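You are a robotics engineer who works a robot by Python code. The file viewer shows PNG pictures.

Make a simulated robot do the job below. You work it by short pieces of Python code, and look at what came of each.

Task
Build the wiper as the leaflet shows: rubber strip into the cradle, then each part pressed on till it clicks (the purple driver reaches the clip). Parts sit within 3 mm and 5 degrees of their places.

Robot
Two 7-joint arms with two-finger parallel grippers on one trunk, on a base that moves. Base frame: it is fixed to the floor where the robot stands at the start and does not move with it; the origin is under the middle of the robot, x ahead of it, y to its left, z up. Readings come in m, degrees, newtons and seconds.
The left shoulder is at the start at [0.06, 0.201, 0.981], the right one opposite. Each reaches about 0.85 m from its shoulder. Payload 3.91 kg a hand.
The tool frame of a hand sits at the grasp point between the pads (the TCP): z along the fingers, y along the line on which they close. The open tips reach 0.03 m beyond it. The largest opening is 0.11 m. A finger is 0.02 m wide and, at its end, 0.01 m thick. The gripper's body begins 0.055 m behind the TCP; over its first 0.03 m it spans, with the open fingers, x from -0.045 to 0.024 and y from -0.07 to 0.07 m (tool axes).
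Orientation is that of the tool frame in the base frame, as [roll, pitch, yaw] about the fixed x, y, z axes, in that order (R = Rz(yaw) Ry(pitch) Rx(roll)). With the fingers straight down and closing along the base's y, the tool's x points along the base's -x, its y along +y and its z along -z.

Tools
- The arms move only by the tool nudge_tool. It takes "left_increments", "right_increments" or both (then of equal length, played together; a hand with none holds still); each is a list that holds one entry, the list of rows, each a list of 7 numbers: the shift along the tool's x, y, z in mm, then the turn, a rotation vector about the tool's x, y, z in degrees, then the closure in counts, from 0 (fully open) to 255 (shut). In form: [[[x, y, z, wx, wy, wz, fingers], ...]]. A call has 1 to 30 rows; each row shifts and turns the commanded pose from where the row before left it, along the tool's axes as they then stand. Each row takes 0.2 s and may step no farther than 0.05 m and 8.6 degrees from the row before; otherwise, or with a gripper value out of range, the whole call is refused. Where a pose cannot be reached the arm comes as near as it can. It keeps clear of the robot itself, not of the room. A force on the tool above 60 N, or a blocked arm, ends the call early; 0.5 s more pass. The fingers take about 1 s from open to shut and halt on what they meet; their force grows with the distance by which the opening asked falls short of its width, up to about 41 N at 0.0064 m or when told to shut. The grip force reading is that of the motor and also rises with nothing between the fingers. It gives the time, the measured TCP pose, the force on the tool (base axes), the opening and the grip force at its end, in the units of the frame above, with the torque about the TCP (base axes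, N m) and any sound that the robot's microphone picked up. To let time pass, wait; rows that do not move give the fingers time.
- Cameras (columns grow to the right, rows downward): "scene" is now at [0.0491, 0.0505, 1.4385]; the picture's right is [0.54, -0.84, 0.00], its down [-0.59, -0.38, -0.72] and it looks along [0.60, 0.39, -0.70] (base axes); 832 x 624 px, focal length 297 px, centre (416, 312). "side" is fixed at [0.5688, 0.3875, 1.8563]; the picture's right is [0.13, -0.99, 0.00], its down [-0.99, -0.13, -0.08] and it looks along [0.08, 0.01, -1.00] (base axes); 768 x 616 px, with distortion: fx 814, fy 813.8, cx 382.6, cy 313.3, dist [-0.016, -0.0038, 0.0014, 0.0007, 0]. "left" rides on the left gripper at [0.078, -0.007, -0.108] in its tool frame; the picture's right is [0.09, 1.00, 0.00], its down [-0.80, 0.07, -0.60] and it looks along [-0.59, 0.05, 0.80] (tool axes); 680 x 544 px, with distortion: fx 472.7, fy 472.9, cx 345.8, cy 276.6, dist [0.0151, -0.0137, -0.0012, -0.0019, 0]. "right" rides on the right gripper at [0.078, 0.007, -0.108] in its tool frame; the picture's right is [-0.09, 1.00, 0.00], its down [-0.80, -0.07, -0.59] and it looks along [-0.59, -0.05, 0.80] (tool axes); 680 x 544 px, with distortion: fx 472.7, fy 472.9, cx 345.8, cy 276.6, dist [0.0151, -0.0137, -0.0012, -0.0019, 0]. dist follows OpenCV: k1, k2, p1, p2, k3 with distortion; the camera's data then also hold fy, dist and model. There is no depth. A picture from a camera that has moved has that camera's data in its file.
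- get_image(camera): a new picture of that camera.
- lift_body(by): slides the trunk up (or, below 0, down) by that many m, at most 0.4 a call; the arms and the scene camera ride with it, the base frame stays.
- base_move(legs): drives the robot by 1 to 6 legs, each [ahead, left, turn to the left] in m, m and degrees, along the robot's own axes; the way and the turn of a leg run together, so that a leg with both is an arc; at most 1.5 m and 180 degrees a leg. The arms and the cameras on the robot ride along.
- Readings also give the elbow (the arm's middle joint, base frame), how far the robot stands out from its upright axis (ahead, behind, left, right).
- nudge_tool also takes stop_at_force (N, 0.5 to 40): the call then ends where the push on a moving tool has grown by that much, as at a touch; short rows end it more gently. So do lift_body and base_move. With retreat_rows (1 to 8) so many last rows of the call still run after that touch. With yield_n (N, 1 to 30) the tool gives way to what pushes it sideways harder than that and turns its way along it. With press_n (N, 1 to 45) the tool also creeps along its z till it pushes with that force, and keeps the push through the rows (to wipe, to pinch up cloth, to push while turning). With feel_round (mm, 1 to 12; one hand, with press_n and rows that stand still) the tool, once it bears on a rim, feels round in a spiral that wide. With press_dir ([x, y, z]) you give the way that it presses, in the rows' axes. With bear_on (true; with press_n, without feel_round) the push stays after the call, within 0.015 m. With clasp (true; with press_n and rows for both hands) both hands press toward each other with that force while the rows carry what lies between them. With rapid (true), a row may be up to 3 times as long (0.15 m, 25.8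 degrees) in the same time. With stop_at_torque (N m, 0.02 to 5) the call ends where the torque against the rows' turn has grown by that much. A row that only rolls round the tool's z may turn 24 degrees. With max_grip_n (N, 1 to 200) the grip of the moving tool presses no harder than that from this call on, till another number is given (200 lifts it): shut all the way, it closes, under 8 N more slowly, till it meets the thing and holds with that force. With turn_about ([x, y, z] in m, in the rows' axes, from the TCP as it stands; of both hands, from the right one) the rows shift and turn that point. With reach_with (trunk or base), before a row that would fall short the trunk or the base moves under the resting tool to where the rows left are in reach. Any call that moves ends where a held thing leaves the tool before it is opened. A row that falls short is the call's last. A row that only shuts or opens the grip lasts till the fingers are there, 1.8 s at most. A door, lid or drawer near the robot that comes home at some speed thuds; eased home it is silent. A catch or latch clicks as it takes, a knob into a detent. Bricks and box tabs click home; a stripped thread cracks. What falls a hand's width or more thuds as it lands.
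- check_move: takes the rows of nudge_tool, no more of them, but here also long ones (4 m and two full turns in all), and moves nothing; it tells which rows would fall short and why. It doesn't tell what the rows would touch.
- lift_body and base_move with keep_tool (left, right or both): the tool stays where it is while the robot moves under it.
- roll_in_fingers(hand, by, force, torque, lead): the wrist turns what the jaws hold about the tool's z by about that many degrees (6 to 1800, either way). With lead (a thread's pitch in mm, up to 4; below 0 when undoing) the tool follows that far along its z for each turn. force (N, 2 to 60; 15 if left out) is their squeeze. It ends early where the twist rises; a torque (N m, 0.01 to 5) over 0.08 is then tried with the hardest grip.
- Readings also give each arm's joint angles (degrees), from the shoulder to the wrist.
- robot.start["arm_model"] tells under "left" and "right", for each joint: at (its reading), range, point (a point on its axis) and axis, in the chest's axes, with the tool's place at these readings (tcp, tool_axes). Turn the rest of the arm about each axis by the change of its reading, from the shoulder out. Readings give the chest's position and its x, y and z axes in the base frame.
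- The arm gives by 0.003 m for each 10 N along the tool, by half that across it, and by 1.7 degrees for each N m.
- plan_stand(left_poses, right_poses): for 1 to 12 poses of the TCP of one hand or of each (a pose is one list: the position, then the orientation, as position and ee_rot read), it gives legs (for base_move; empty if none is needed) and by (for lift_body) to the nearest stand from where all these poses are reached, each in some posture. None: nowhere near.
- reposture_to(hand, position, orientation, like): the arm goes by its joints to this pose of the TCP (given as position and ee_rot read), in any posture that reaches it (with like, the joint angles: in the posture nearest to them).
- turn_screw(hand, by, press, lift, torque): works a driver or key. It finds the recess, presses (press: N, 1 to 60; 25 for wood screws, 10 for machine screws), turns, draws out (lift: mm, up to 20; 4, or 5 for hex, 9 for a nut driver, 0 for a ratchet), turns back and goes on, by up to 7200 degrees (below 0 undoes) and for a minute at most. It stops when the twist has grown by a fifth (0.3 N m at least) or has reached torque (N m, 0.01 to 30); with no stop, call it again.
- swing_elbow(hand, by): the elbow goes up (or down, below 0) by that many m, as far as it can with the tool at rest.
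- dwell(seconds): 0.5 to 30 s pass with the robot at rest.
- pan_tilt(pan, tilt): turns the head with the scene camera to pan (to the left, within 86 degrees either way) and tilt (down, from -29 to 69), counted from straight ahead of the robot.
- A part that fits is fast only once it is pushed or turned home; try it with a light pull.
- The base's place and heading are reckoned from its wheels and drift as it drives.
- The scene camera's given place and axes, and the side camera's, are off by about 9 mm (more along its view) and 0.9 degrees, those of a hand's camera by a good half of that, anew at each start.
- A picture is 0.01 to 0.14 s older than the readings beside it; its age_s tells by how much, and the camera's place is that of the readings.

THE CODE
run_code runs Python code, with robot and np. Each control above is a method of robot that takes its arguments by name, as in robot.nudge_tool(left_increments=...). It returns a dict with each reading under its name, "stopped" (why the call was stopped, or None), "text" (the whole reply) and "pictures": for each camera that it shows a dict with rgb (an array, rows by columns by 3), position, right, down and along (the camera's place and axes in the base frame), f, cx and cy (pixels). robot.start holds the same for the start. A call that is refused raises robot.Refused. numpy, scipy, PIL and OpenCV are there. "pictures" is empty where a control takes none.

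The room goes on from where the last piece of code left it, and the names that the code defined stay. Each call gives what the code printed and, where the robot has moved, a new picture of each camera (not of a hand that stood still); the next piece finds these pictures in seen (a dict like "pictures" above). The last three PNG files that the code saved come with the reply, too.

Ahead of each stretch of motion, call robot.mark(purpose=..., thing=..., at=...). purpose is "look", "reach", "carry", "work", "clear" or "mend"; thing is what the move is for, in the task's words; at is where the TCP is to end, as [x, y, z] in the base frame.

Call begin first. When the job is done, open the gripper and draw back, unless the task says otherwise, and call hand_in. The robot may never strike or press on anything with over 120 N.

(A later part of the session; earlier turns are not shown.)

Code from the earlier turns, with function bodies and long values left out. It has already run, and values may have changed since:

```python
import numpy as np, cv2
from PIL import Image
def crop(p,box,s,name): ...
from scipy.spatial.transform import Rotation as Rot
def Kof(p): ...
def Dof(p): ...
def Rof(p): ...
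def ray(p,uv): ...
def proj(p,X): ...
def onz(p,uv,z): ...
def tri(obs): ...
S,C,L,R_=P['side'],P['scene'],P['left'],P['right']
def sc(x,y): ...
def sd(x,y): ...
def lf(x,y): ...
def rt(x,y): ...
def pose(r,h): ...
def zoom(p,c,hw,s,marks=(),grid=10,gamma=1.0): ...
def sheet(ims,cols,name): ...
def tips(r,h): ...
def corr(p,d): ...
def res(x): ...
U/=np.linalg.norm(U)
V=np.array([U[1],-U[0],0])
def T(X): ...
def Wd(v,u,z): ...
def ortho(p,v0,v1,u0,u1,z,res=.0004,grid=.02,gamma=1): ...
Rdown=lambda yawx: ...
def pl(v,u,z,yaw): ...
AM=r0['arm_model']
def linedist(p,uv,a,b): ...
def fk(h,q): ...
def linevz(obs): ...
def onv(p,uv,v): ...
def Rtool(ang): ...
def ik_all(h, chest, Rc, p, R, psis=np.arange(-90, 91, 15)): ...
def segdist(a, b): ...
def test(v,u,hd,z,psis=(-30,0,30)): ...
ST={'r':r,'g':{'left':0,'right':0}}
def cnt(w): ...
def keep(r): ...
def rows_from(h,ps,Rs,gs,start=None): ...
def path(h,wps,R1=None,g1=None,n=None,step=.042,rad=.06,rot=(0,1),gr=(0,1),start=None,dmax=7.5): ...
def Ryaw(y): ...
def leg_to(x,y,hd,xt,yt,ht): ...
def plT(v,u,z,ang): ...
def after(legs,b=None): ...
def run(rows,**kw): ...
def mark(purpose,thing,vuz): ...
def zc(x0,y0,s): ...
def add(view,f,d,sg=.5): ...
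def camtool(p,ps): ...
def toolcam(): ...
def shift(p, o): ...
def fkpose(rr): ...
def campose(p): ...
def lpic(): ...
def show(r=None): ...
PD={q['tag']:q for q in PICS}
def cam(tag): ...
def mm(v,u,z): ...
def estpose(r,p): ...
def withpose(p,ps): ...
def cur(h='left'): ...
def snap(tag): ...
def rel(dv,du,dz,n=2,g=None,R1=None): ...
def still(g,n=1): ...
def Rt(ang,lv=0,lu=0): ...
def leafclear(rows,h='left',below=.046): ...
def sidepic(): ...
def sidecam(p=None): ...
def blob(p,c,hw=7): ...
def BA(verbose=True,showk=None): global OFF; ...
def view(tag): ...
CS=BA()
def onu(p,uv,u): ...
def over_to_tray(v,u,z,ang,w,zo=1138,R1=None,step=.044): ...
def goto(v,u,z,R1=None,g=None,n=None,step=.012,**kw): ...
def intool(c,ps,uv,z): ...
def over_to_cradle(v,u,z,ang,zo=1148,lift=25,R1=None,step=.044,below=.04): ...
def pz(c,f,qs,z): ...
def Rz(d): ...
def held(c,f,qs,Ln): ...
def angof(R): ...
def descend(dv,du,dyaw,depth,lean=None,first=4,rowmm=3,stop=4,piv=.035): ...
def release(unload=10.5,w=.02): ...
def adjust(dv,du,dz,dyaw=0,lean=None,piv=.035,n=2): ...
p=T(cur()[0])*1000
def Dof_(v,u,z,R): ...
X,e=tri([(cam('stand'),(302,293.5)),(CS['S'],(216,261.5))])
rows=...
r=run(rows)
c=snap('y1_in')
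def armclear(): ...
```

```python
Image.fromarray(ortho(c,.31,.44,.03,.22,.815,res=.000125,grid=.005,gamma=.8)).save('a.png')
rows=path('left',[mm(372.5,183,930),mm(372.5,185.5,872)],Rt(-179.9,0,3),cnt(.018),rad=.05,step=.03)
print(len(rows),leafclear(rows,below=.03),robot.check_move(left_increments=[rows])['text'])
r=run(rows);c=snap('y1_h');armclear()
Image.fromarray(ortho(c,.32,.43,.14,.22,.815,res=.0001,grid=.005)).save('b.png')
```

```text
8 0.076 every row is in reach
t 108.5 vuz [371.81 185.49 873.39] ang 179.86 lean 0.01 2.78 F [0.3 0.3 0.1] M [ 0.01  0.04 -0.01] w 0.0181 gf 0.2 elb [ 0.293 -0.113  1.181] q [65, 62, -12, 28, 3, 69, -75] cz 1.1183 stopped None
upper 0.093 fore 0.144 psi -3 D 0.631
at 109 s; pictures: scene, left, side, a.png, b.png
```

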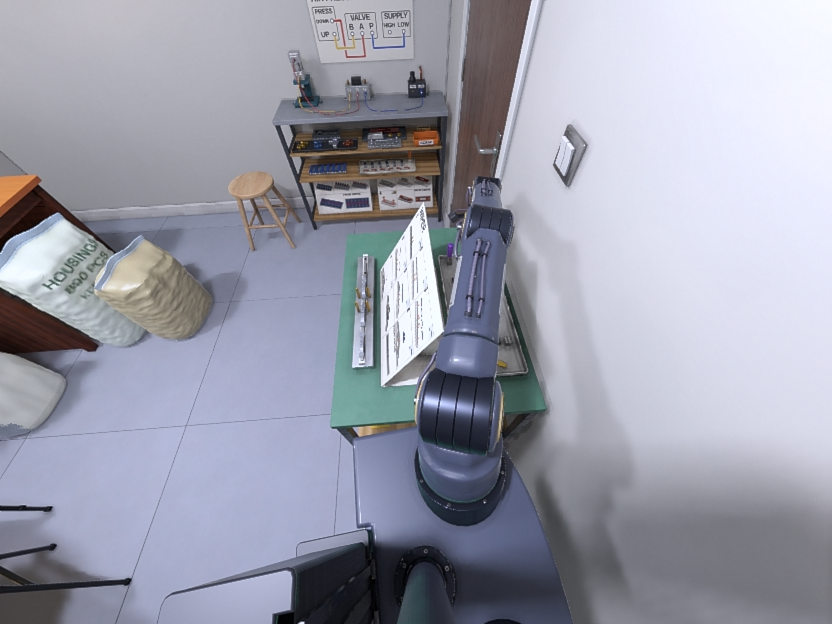

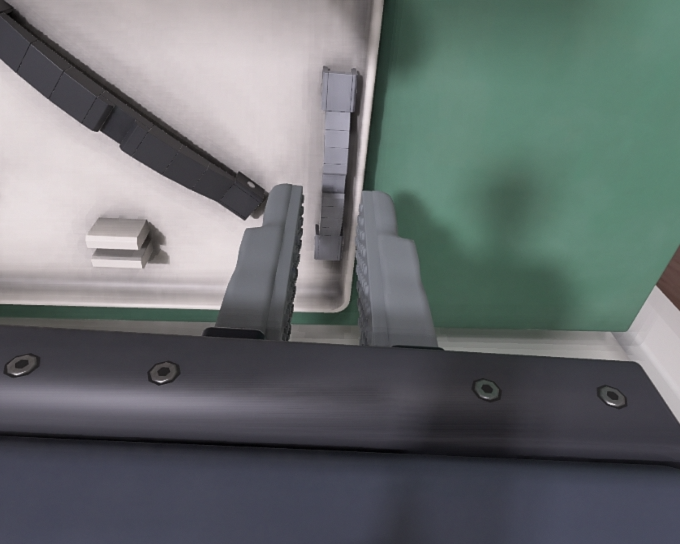

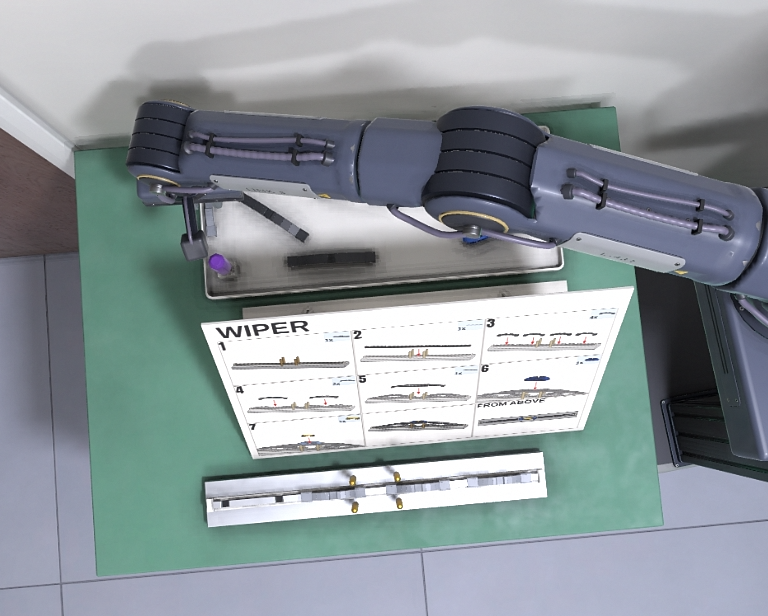

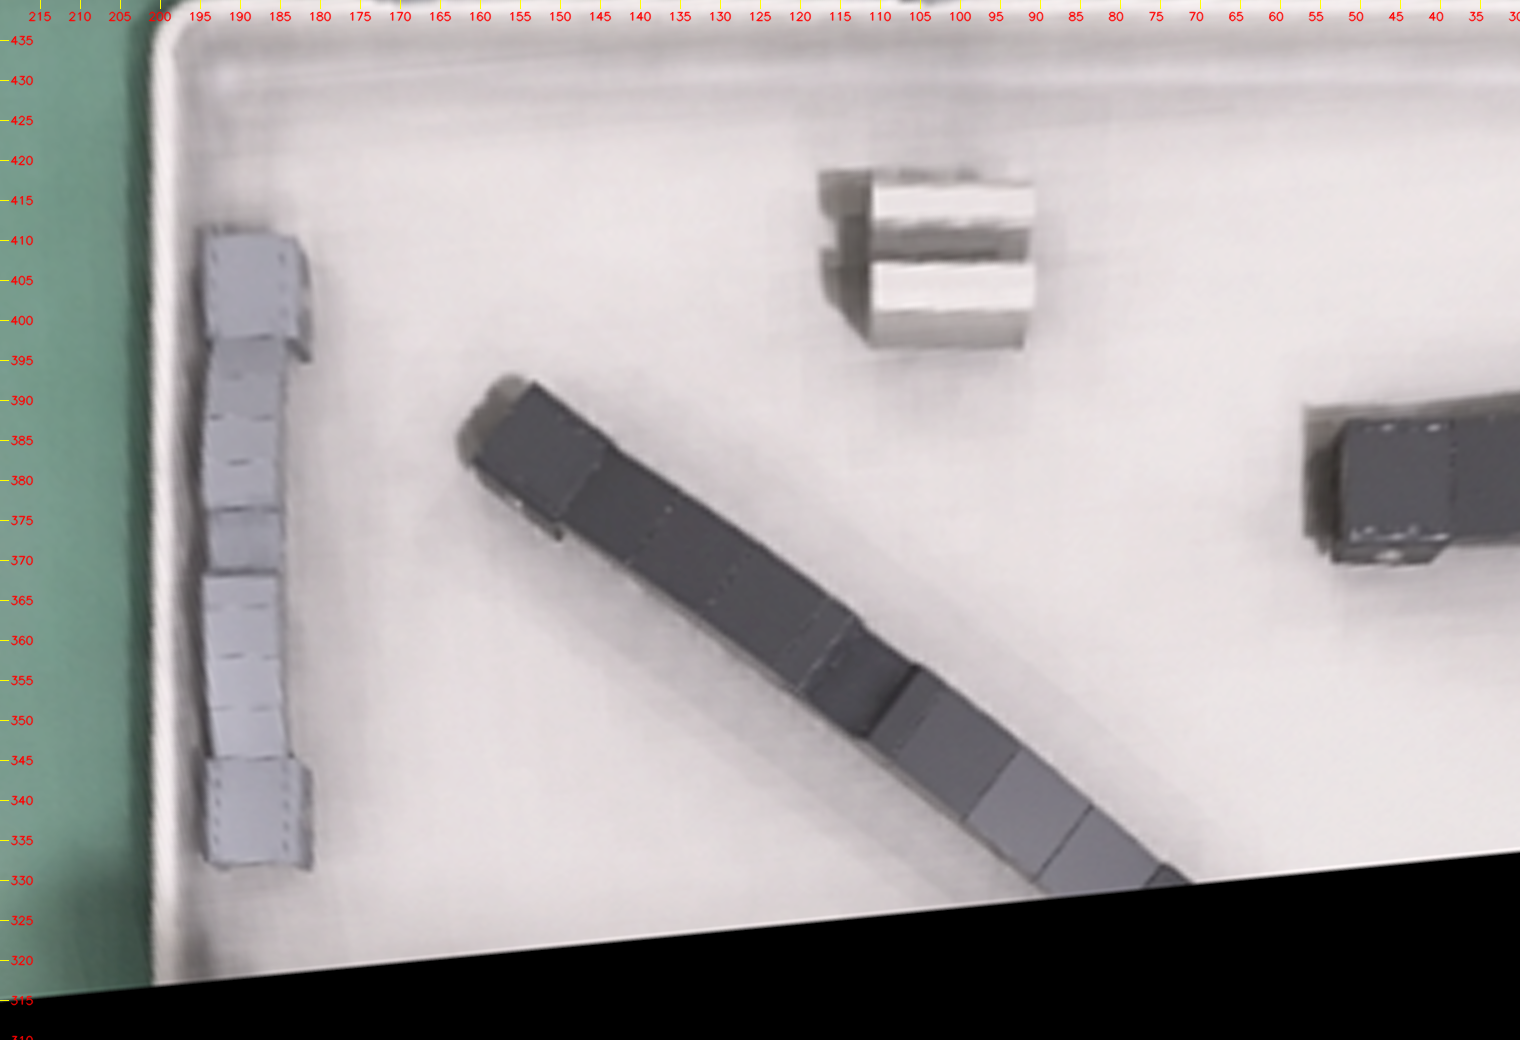

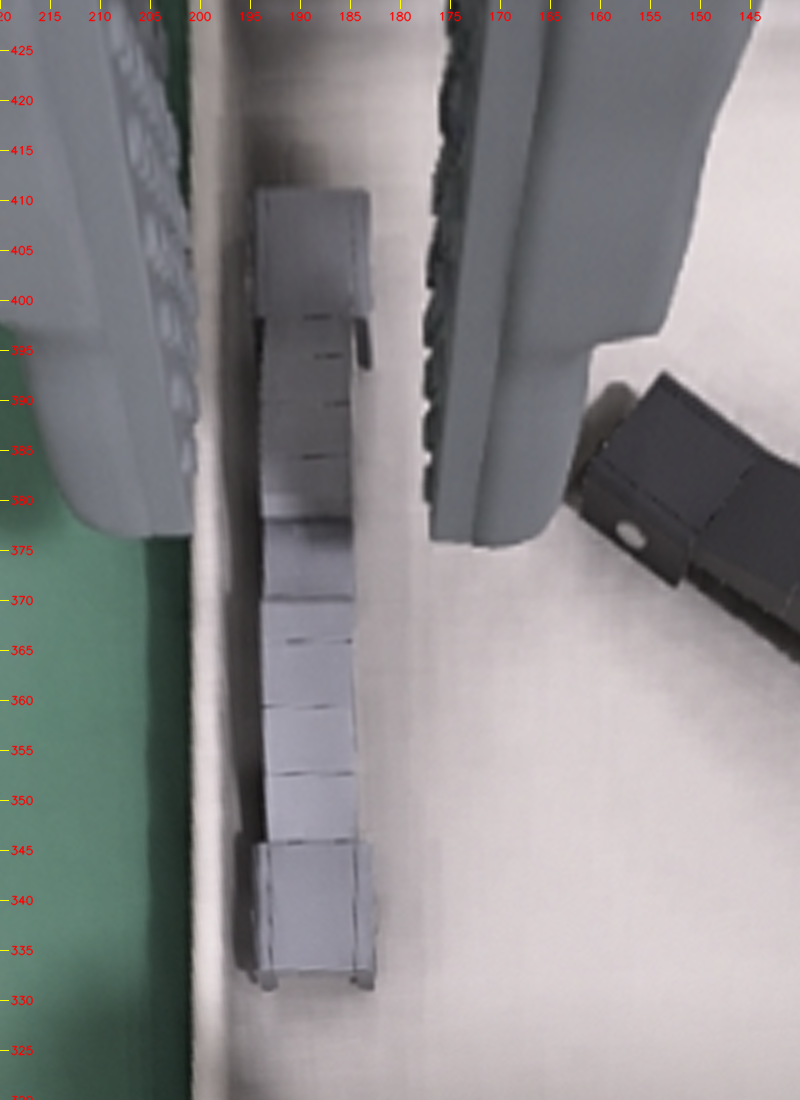

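```python
R1=Rt(-179.8,0,2.3)
r=run(path('left',[mm(372.1,187.2,853)],R1,n=4))
r=run(rel(0,0,-10,n=4),stop_at_force=2.5);c=snap('y1_pre');armclear()
if r['stopped'] and T(cur()[0])[2]<.8475:
    r=run(rel(0,0,.8,n=1)+still(255));c=snap('y1_grip')
sheet([zoom(PD['y1_pre']['p'],(340,190),(70,130),5,grid=20,gamma=.8),zoom(c,(340,190),(70,130),5,grid=20,gamma=.8)],2,'a.png')
```

```text
t 109.7 vuz [372.72 188.12 851.8 ] ang -179.66 lean -0.08 2.36 F [-0.1 -0.9  0.2] M [0.04 0.02 0.02] w 0.0181 gf 0.2 elb [ 0.295 -0.106  1.153] q [65, 66, -12, 24, 3, 70, -74] cz 1.1183 stopped None
t 111.1 vuz [373.08 186.64 845.37] ang -179.68 lean -0.05 2.31 F [ 0.1 -0.5 -1. ] M [0.   0.01 0.01] w 0.0181 gf 0.0 elb [ 0.297 -0.11   1.152] q [65, 66, -12, 24, 3, 69, -74] cz 1.1183 stopped stopped in row 4 (left hand): the force on the tool changed by as much as was asked; the commanded pose now lies on the row's line, as far along as the tool got
   >> stopped in row 4 (left hand): the force on the tool changed by as much as was asked; the commanded pose now lies on the row's line, as far along as the tool got
upper 0.083 fore 0.130 psi -5 D 0.637
t 112.0 vuz [372.27 186.61 845.5 ] ang -179.66 lean -0.03 2.27 F [0.1 0.7 0.6] M [ 0.04 -0.03  0.01] w 0.0087 gf 41.1 elb [ 0.293 -0.109  1.149] q [66, 66, -12, 23, 3, 70, -74] cz 1.1183 stopped None
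at 112 s; pictures: scene, left, side, a.png
```

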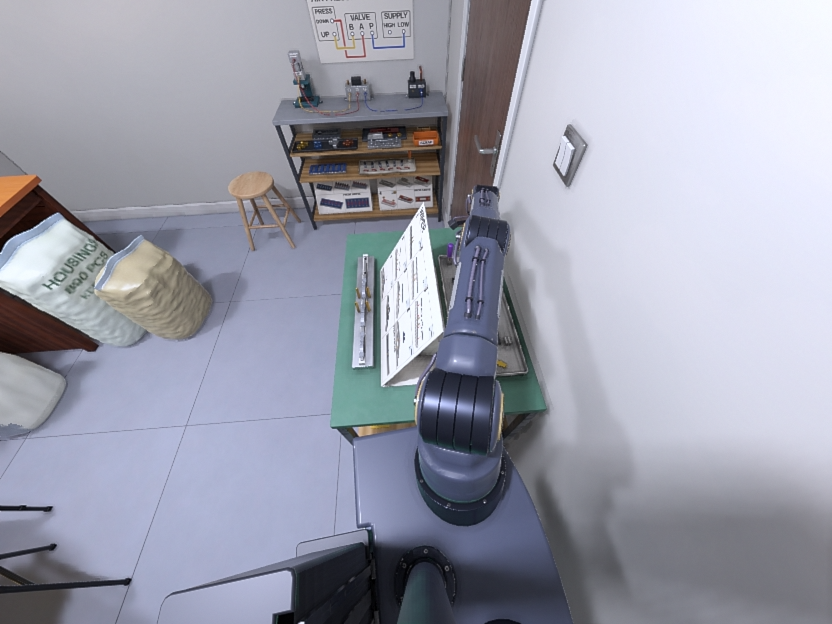

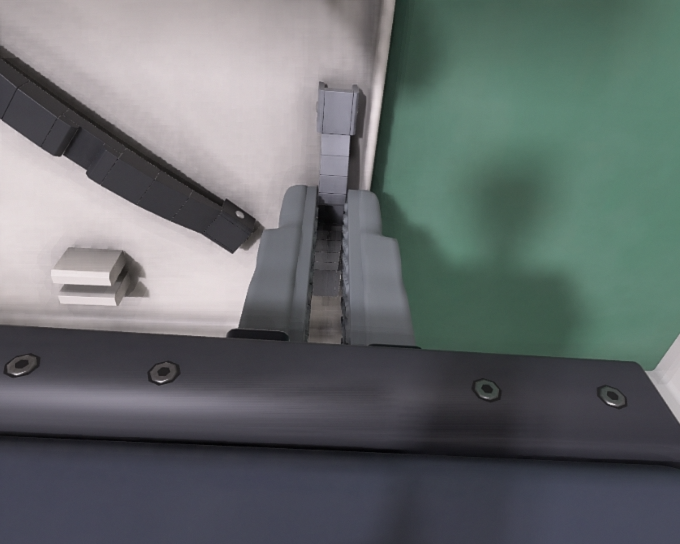

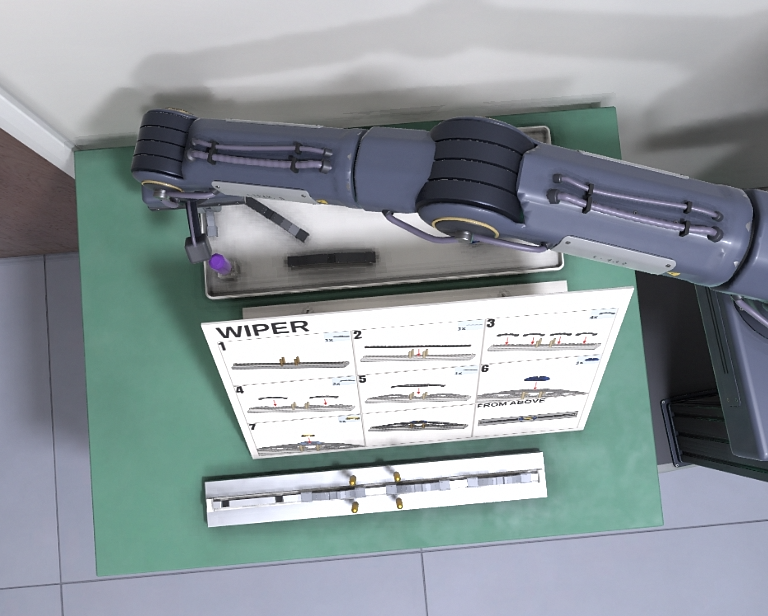

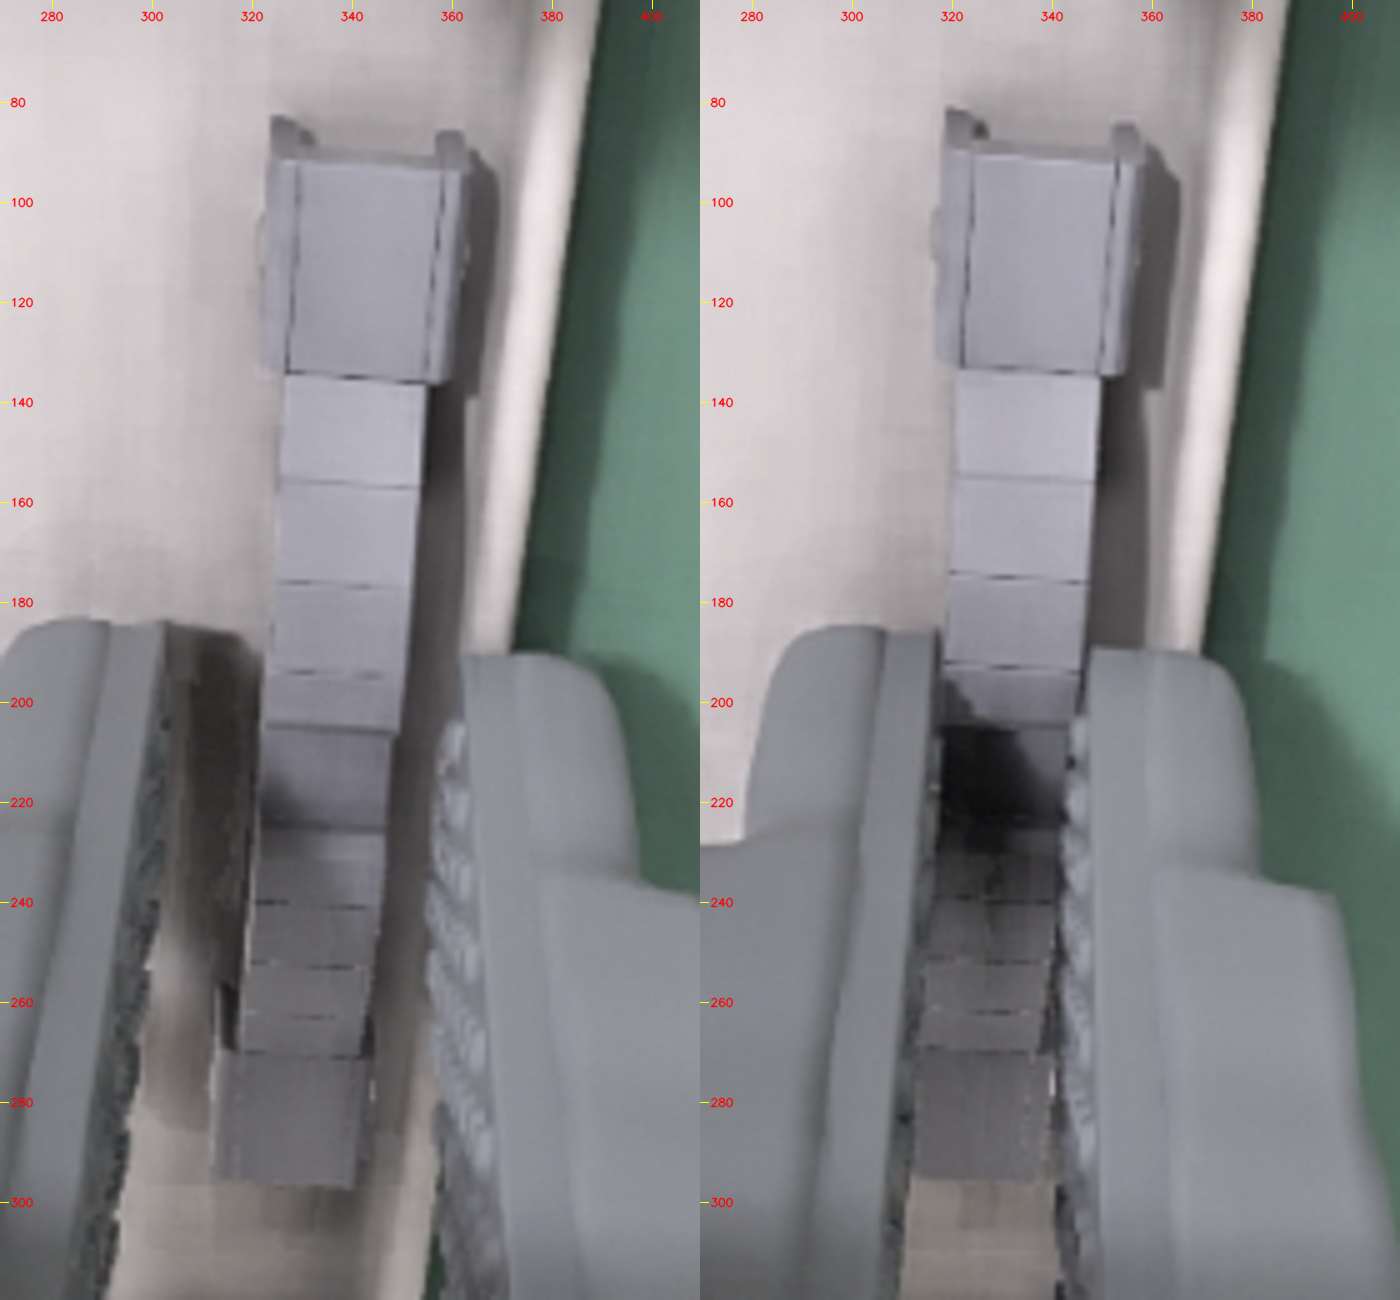

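```python
p,R=cur();print(T(p)*1000,angof(R))
for t in ['y2_c6','y2_c7','y3_c4','y3_c5','y4_c4','y4_c5','y4_c6','y2_grip','y3_grip','y4_grip','y1_grip']:
    ps=PD[t]['pose'];print(t,(T(ps[0])*1000).round(1),round(angof(ps[1]),2),np.degrees([ps[1][:,2]@V,ps[1][:,2]@U]).round(2))
```

```text
[372.2719 186.6122 845.4958] -179.66353349597586
y2_c6 [ -3.8  54.6 870. ] -90.23 [0.07 0.45]
y2_c7 [ -4.6  55.1 865. ] -90.29 [0.16 0.2 ]
y3_c4 [ -3.3 -50.6 865.9] -90.31 [0.23 0.37]
y3_c5 [ -3.1 -50.7 868.4] -90.4 [0.34 0.14]
y4_c4 [  -3.1 -149.1  869. ] -90.39 [0.2  0.01]
y4_c5 [  -3.  -149.1  868.9] -90.39 [0.11 0.01]
y4_c6 [  -2.  -147.3  870.2] -90.43 [ 0.18 -0.03]
y2_grip [301.2 -50.6 842.4] -2.5 [0.01 0.03]
y3_grip [313.8 -86.6 843.7] -10.81 [0.1  0.32]
y4_grip [ 273.7 -162.6  846.5] -82.3 [-0.9   0.15]
y1_grip [372.3 186.6 845.5] -179.66 [-0.03  2.27]
at 112 s; pictures: none, as the robot has not moved
```

```python
wp=[mm(372.3,186,880),mm(370,165,960),mm(335,110,1150),mm(95,125,1150),mm(-4.2,155,940),mm(-4.2,155,881)]
rows=path('left',wp,Rt(-90.25),rad=[.015,.05,.08,.08,.04],step=.044,rot=(.08,.7))
print(len(rows),leafclear(rows))
r=robot.check_move(left_increments=[rows]);print(r['text'])
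p,R=cur()
for w in rows:
    p=p+R@np.array(w[:3])/1000;R=R@Rot.from_rotvec(w[3:6],degrees=True).as_matrix();print((T(p)*1000).round(0),round(angof(R)))
armclear()
```

```text
22 0.042
every row is in reach
[372. 186. 858.] -180
[372. 184. 886.] -180
[371. 174. 925.] -177
[368. 164. 964.] -170
[ 362.  153. 1002.] -162
[ 355.  142. 1041.] -155
[ 348.  131. 1079.] -148
[ 333.  121. 1115.] -141
[ 303.  115. 1141.] -134
[ 264.  115. 1150.] -126
[ 224.  117. 1150.] -119
[ 183.  119. 1150.] -112
[ 143.  122. 1147.] -105
[ 106.  126. 1132.] -97
[  77.  131. 1104.] -90
[  57.  136. 1070.] -90
[  40.  142. 1033.] -90
[ 23. 147. 997.] -90
[  6. 152. 961.] -90
[ -3. 155. 921.] -90
[ -4. 155. 893.] -90
[ -4. 155. 881.] -90
upper 0.081 fore 0.125 psi -3 D 0.637
at 112 s; pictures: scene, side
```

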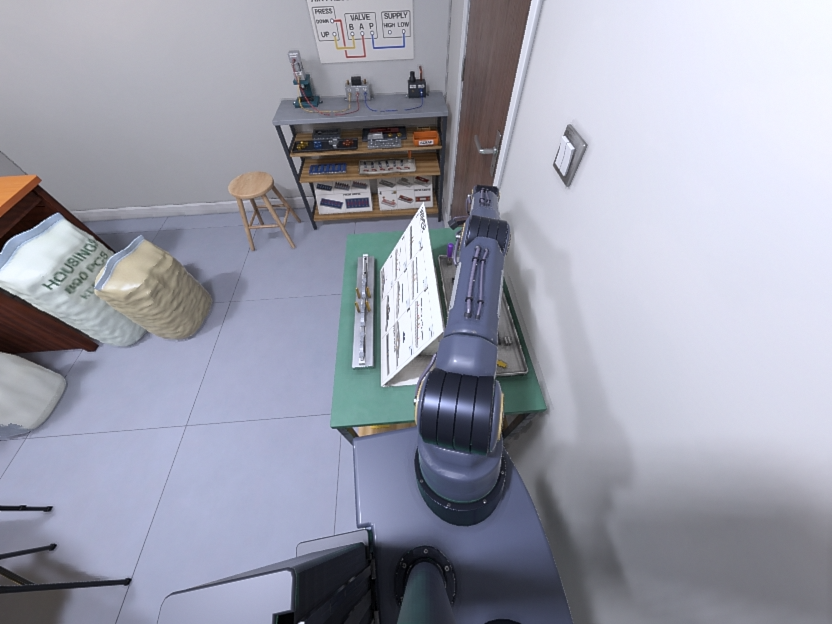

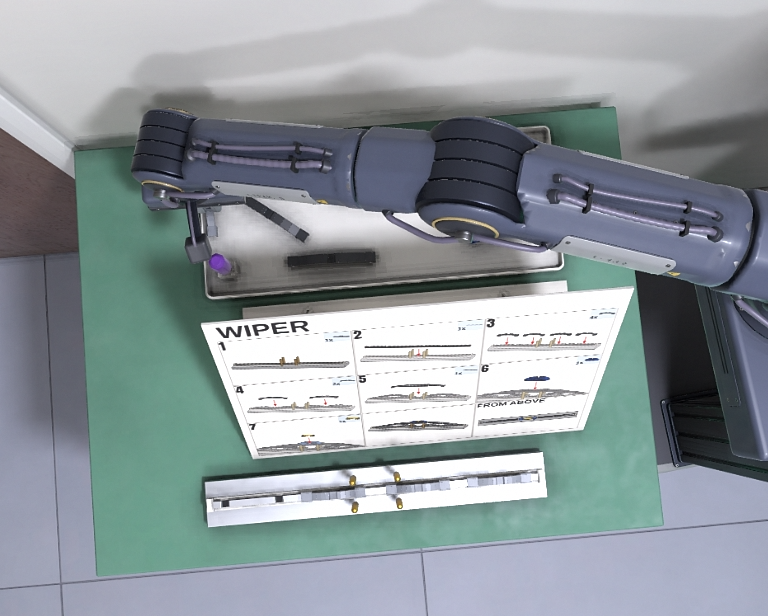

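```python
mark('carry','small yoke',(-.0042,.155,.868))
run(rows)
c=snap('y1_c1');f=zc(230,0,4)
sheet([zoom(c,(340,172),(110,172),4,grid=20),zoom(cam('y2_c6'),(340,172),(110,172),4,grid=20)],2,'a.png')
p,R=cur();print(T(p)*1000,angof(R),np.degrees([R[:,2]@V,R[:,2]@U]))
```

```text
t 116.8 vuz [ -4.51 157.57 880.29] ang -90.55 lean -0.04 0.29 F [-0.5  0.4 -0.2] M [ 0.02  0.01 -0.04] w 0.0087 gf 40.9 elb [ 0.126 -0.104  1.188] q [97, 58, -23, 34, 26, 71, -27] cz 1.1186 stopped None
[ -4.5075 157.5729 880.2862] -90.55191746807093 [-0.0411  0.2872]
at 117 s; pictures: scene, left, side, a.png
```

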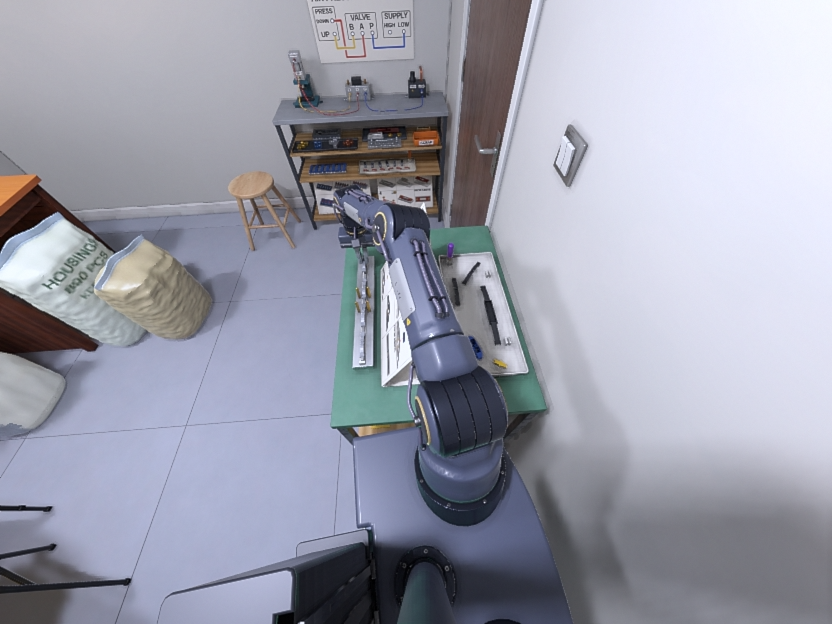

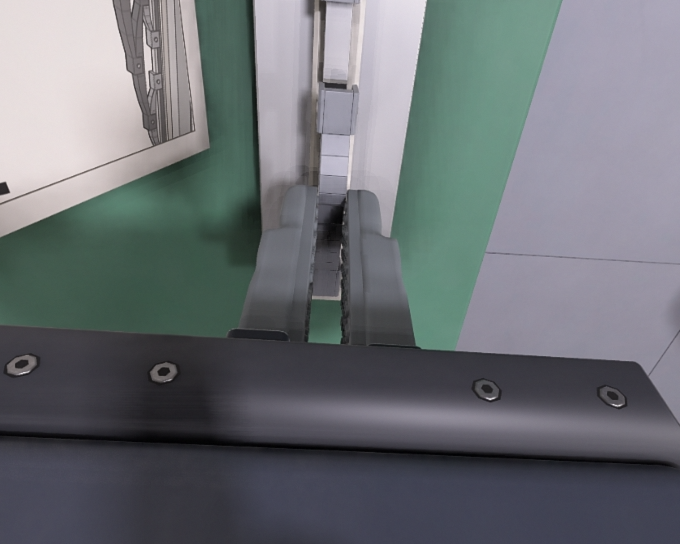

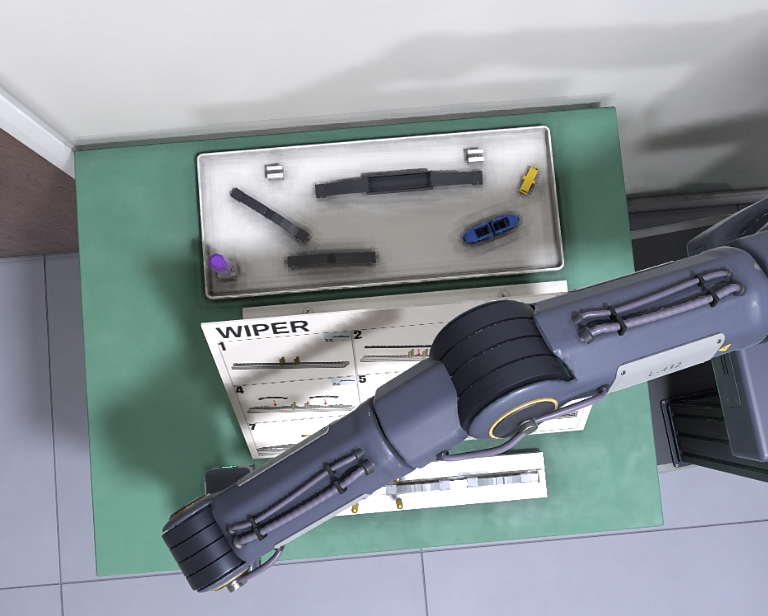

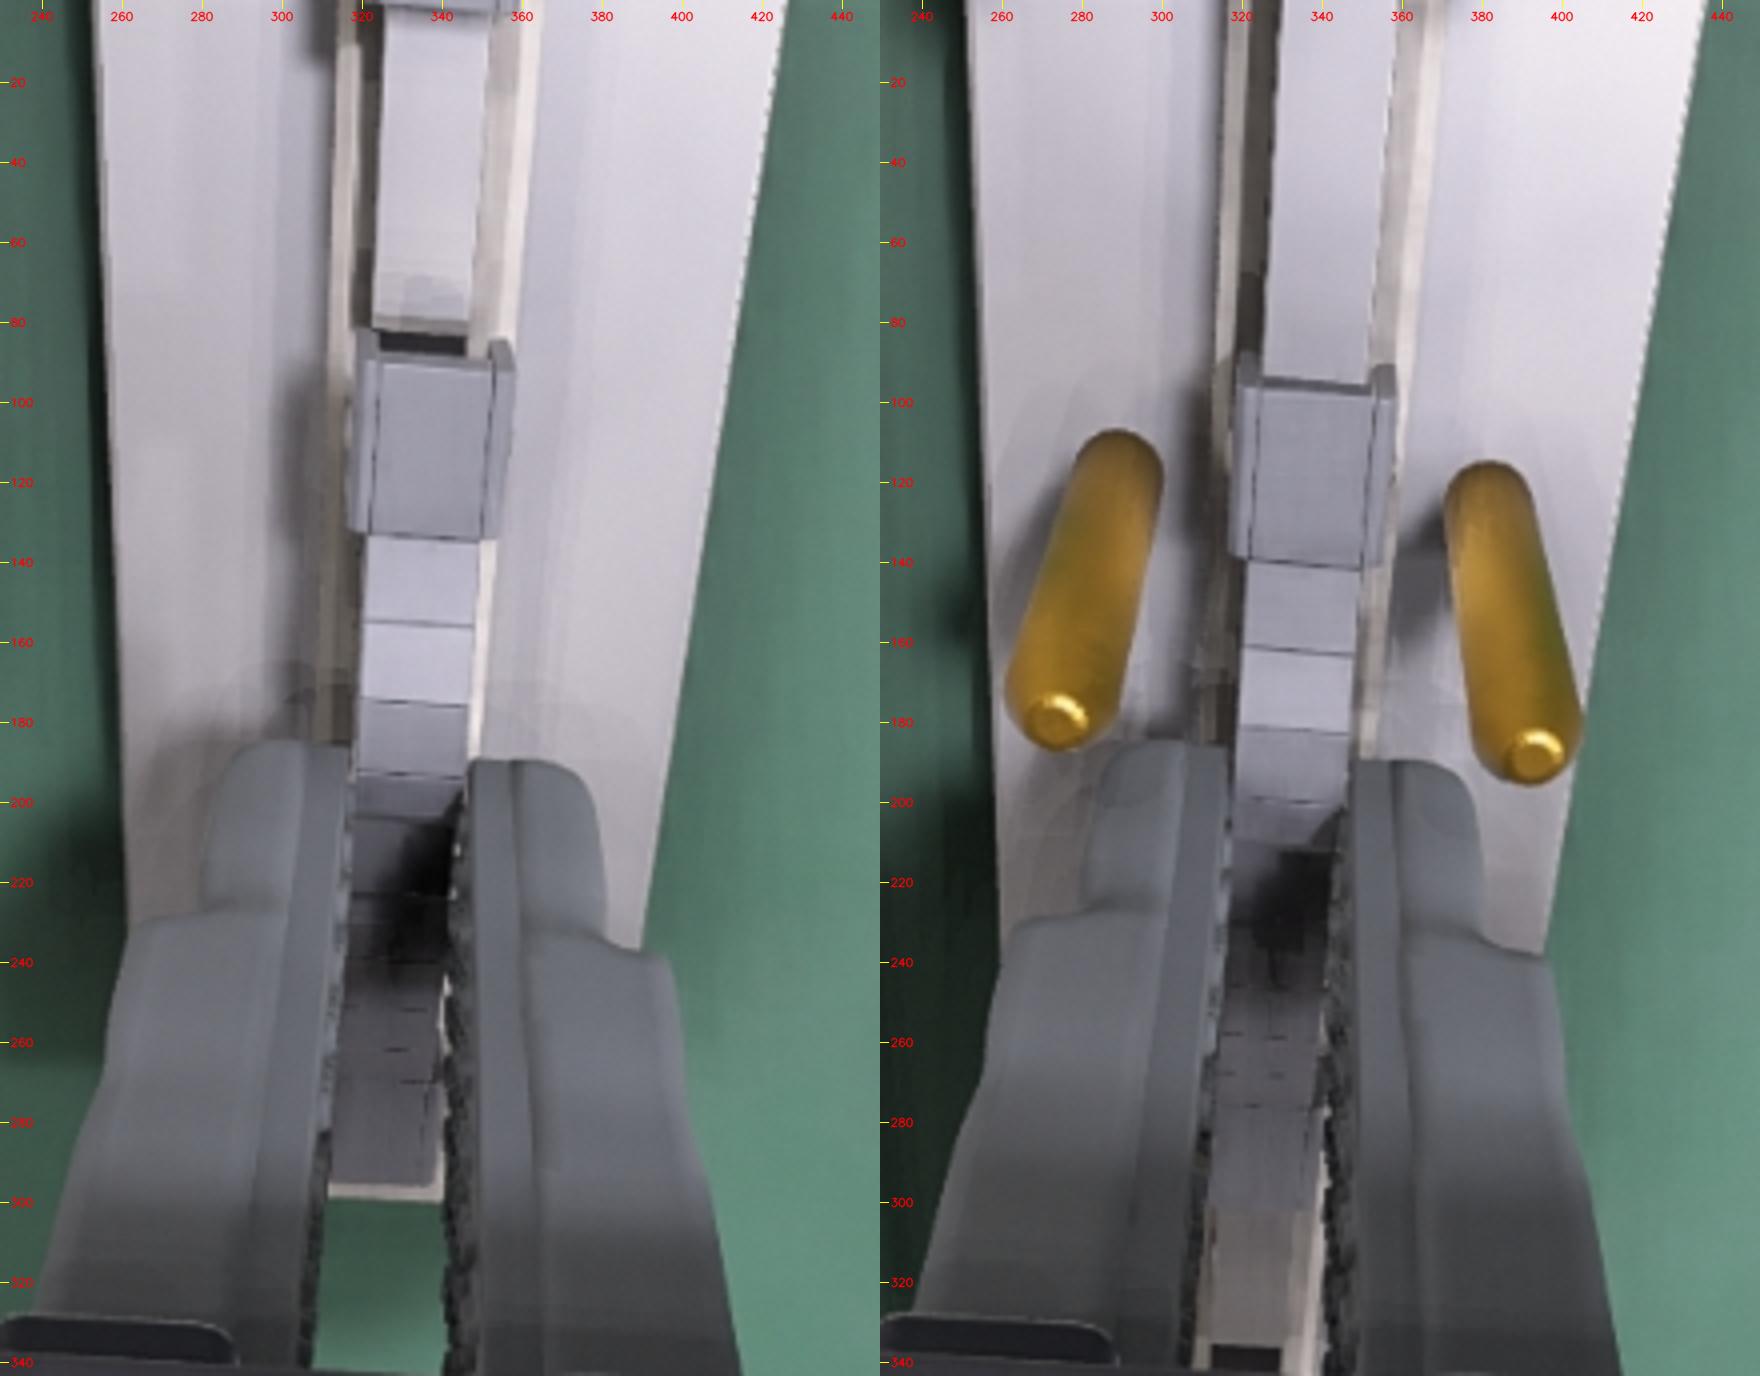

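```python
held(c,f,[(378,360),(494,366),(330,1181),(436,1187)],77.8)
print(pz(c,f,[(384,30),(487,36),(373,314),(470,320)],833.7).round(2))
print(pz(c,f,[(372,2),(500,10)],838).round(2))
f8=zc(300,0,8)
sheet([zoom(c,(340,70),(40,70),8,grid=10),zoom(c,(330,260),(40,70),8,grid=10,gamma=.6)],2,'a.png')
```

```text
held z 850.3 (tool 29.9) centre [ -4.7  155.49 850.34] near [ -4.62 116.59 850.34] far [ -4.78 194.39 850.34] widths 8.5 10.4
[[  0.54  98.03 833.7 ]
 [ -7.06  97.81 833.7 ]
 [  0.42 117.93 833.7 ]
 [ -7.37 117.77 833.7 ]]
[[  1.4   95.77 838.  ]
 [ -7.73  95.53 838.  ]]
at 117 s; pictures: a.png
```

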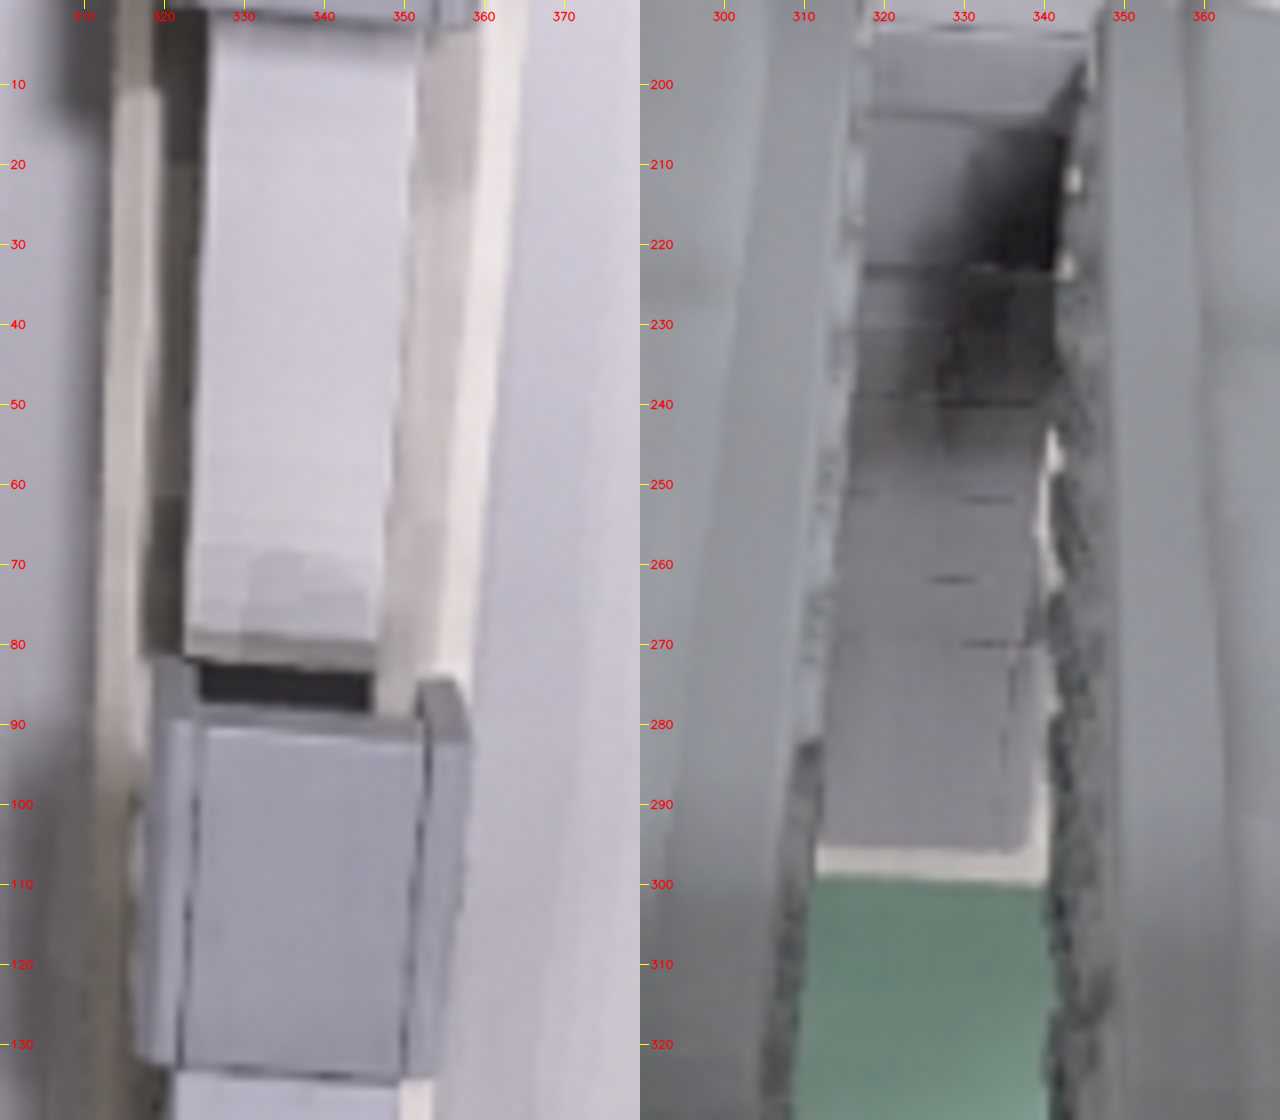

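```python
fr_=zc(290,190,8);fl_=zc(300,0,8)
print('far inner right',pz(c,fr_,[(363,845),(387,845)],850.3).round(2))
print('near inner',pz(c,fl_,[(197,722),(428,735),(180,1065),(403,1075)],850.3).round(2))
print('strip',pz(c,fl_,[(209,60),(415,60),(185,630),(376,635)],833.7).round(2))
# plate edges
f1_=lambda X,Y:(X,Y)
g_=c['rgb'].astype(float);gr=g_[...,1]-g_[...,0]
E=[]
for y in range(5,235,12):
    row=gr[y-1:y+2].mean(0)
    xs=np.arange(380,440);s=row[380:440];th=(s[:3].mean()+s[-3:].mean())/2
    i=np.where(s>th)[0][0];x=xs[i-1]+(th-s[i-1])/(s[i]-s[i-1]);E.append(T(onz(c,(x,y),.818))*1000)
E=np.array(E);print(E[:,:2].round(2).tolist());k=np.polyfit(E[:,1],E[:,0],1);print('edge slope deg',np.degrees(k[0]),np.polyval(k,[120,190]))
```

```text
far inner right [[ -8.52 193.96 850.3 ]
 [ -9.69 193.88 850.3 ]]
near inner [[ -0.43 116.79 850.3 ]
 [ -8.87 116.59 850.3 ]
 [ -0.41 129.54 850.3 ]
 [ -9.   129.27 850.3 ]]
strip [[  0.51  98.03 833.7 ]
 [ -7.07  97.42 833.7 ]
 [  0.45 118.01 833.7 ]
 [ -7.2  117.6  833.7 ]]
[[-31.57, 97.06], [-31.6, 100.49], [-31.66, 104.02], [-31.69, 107.65], [-31.68, 111.39], [-31.66, 115.23], [-31.71, 119.19], [-31.71, 123.26], [-31.77, 127.46], [-31.78, 131.79], [-31.86, 136.25], [-31.85, 140.86], [-31.79, 145.63], [-31.87, 150.54], [-31.85, 155.62], [-31.9, 160.87], [-31.85, 166.32], [-31.99, 171.94], [-31.95, 177.77], [-32.04, 183.81]]
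edge slope deg -0.26227167723414907 [-31.7141 -32.0345]
at 117 s; pictures: none, as the robot has not moved
```

```python
adjust(.55,.4,-4.3,.6)
c=snap('y1_c2')
sheet([zoom(c,(340,70),(40,70),8,grid=10),zoom(c,(330,260),(40,70),8,grid=10,gamma=.6)],2,'a.png')
p,R=cur();print(T(p)*1000,angof(R),np.degrees([R[:,2]@V,R[:,2]@U]))
```

```text
t 118.1 vuz [ -3.41 157.33 875.91] ang -89.94 lean 0.49 0.16 F [ 0.5  0.2 -0.1] M [-0.01  0.01  0.02] w 0.0087 gf 40.9 elb [ 0.128 -0.108  1.183] q [97, 59, -22, 34, 27, 70, -27] cz 1.1186 stopped None
[ -3.4067 157.3254 875.906 ] -89.93832803676189 [0.4858 0.1608]
at 118 s; pictures: scene, left, side, a.png
```

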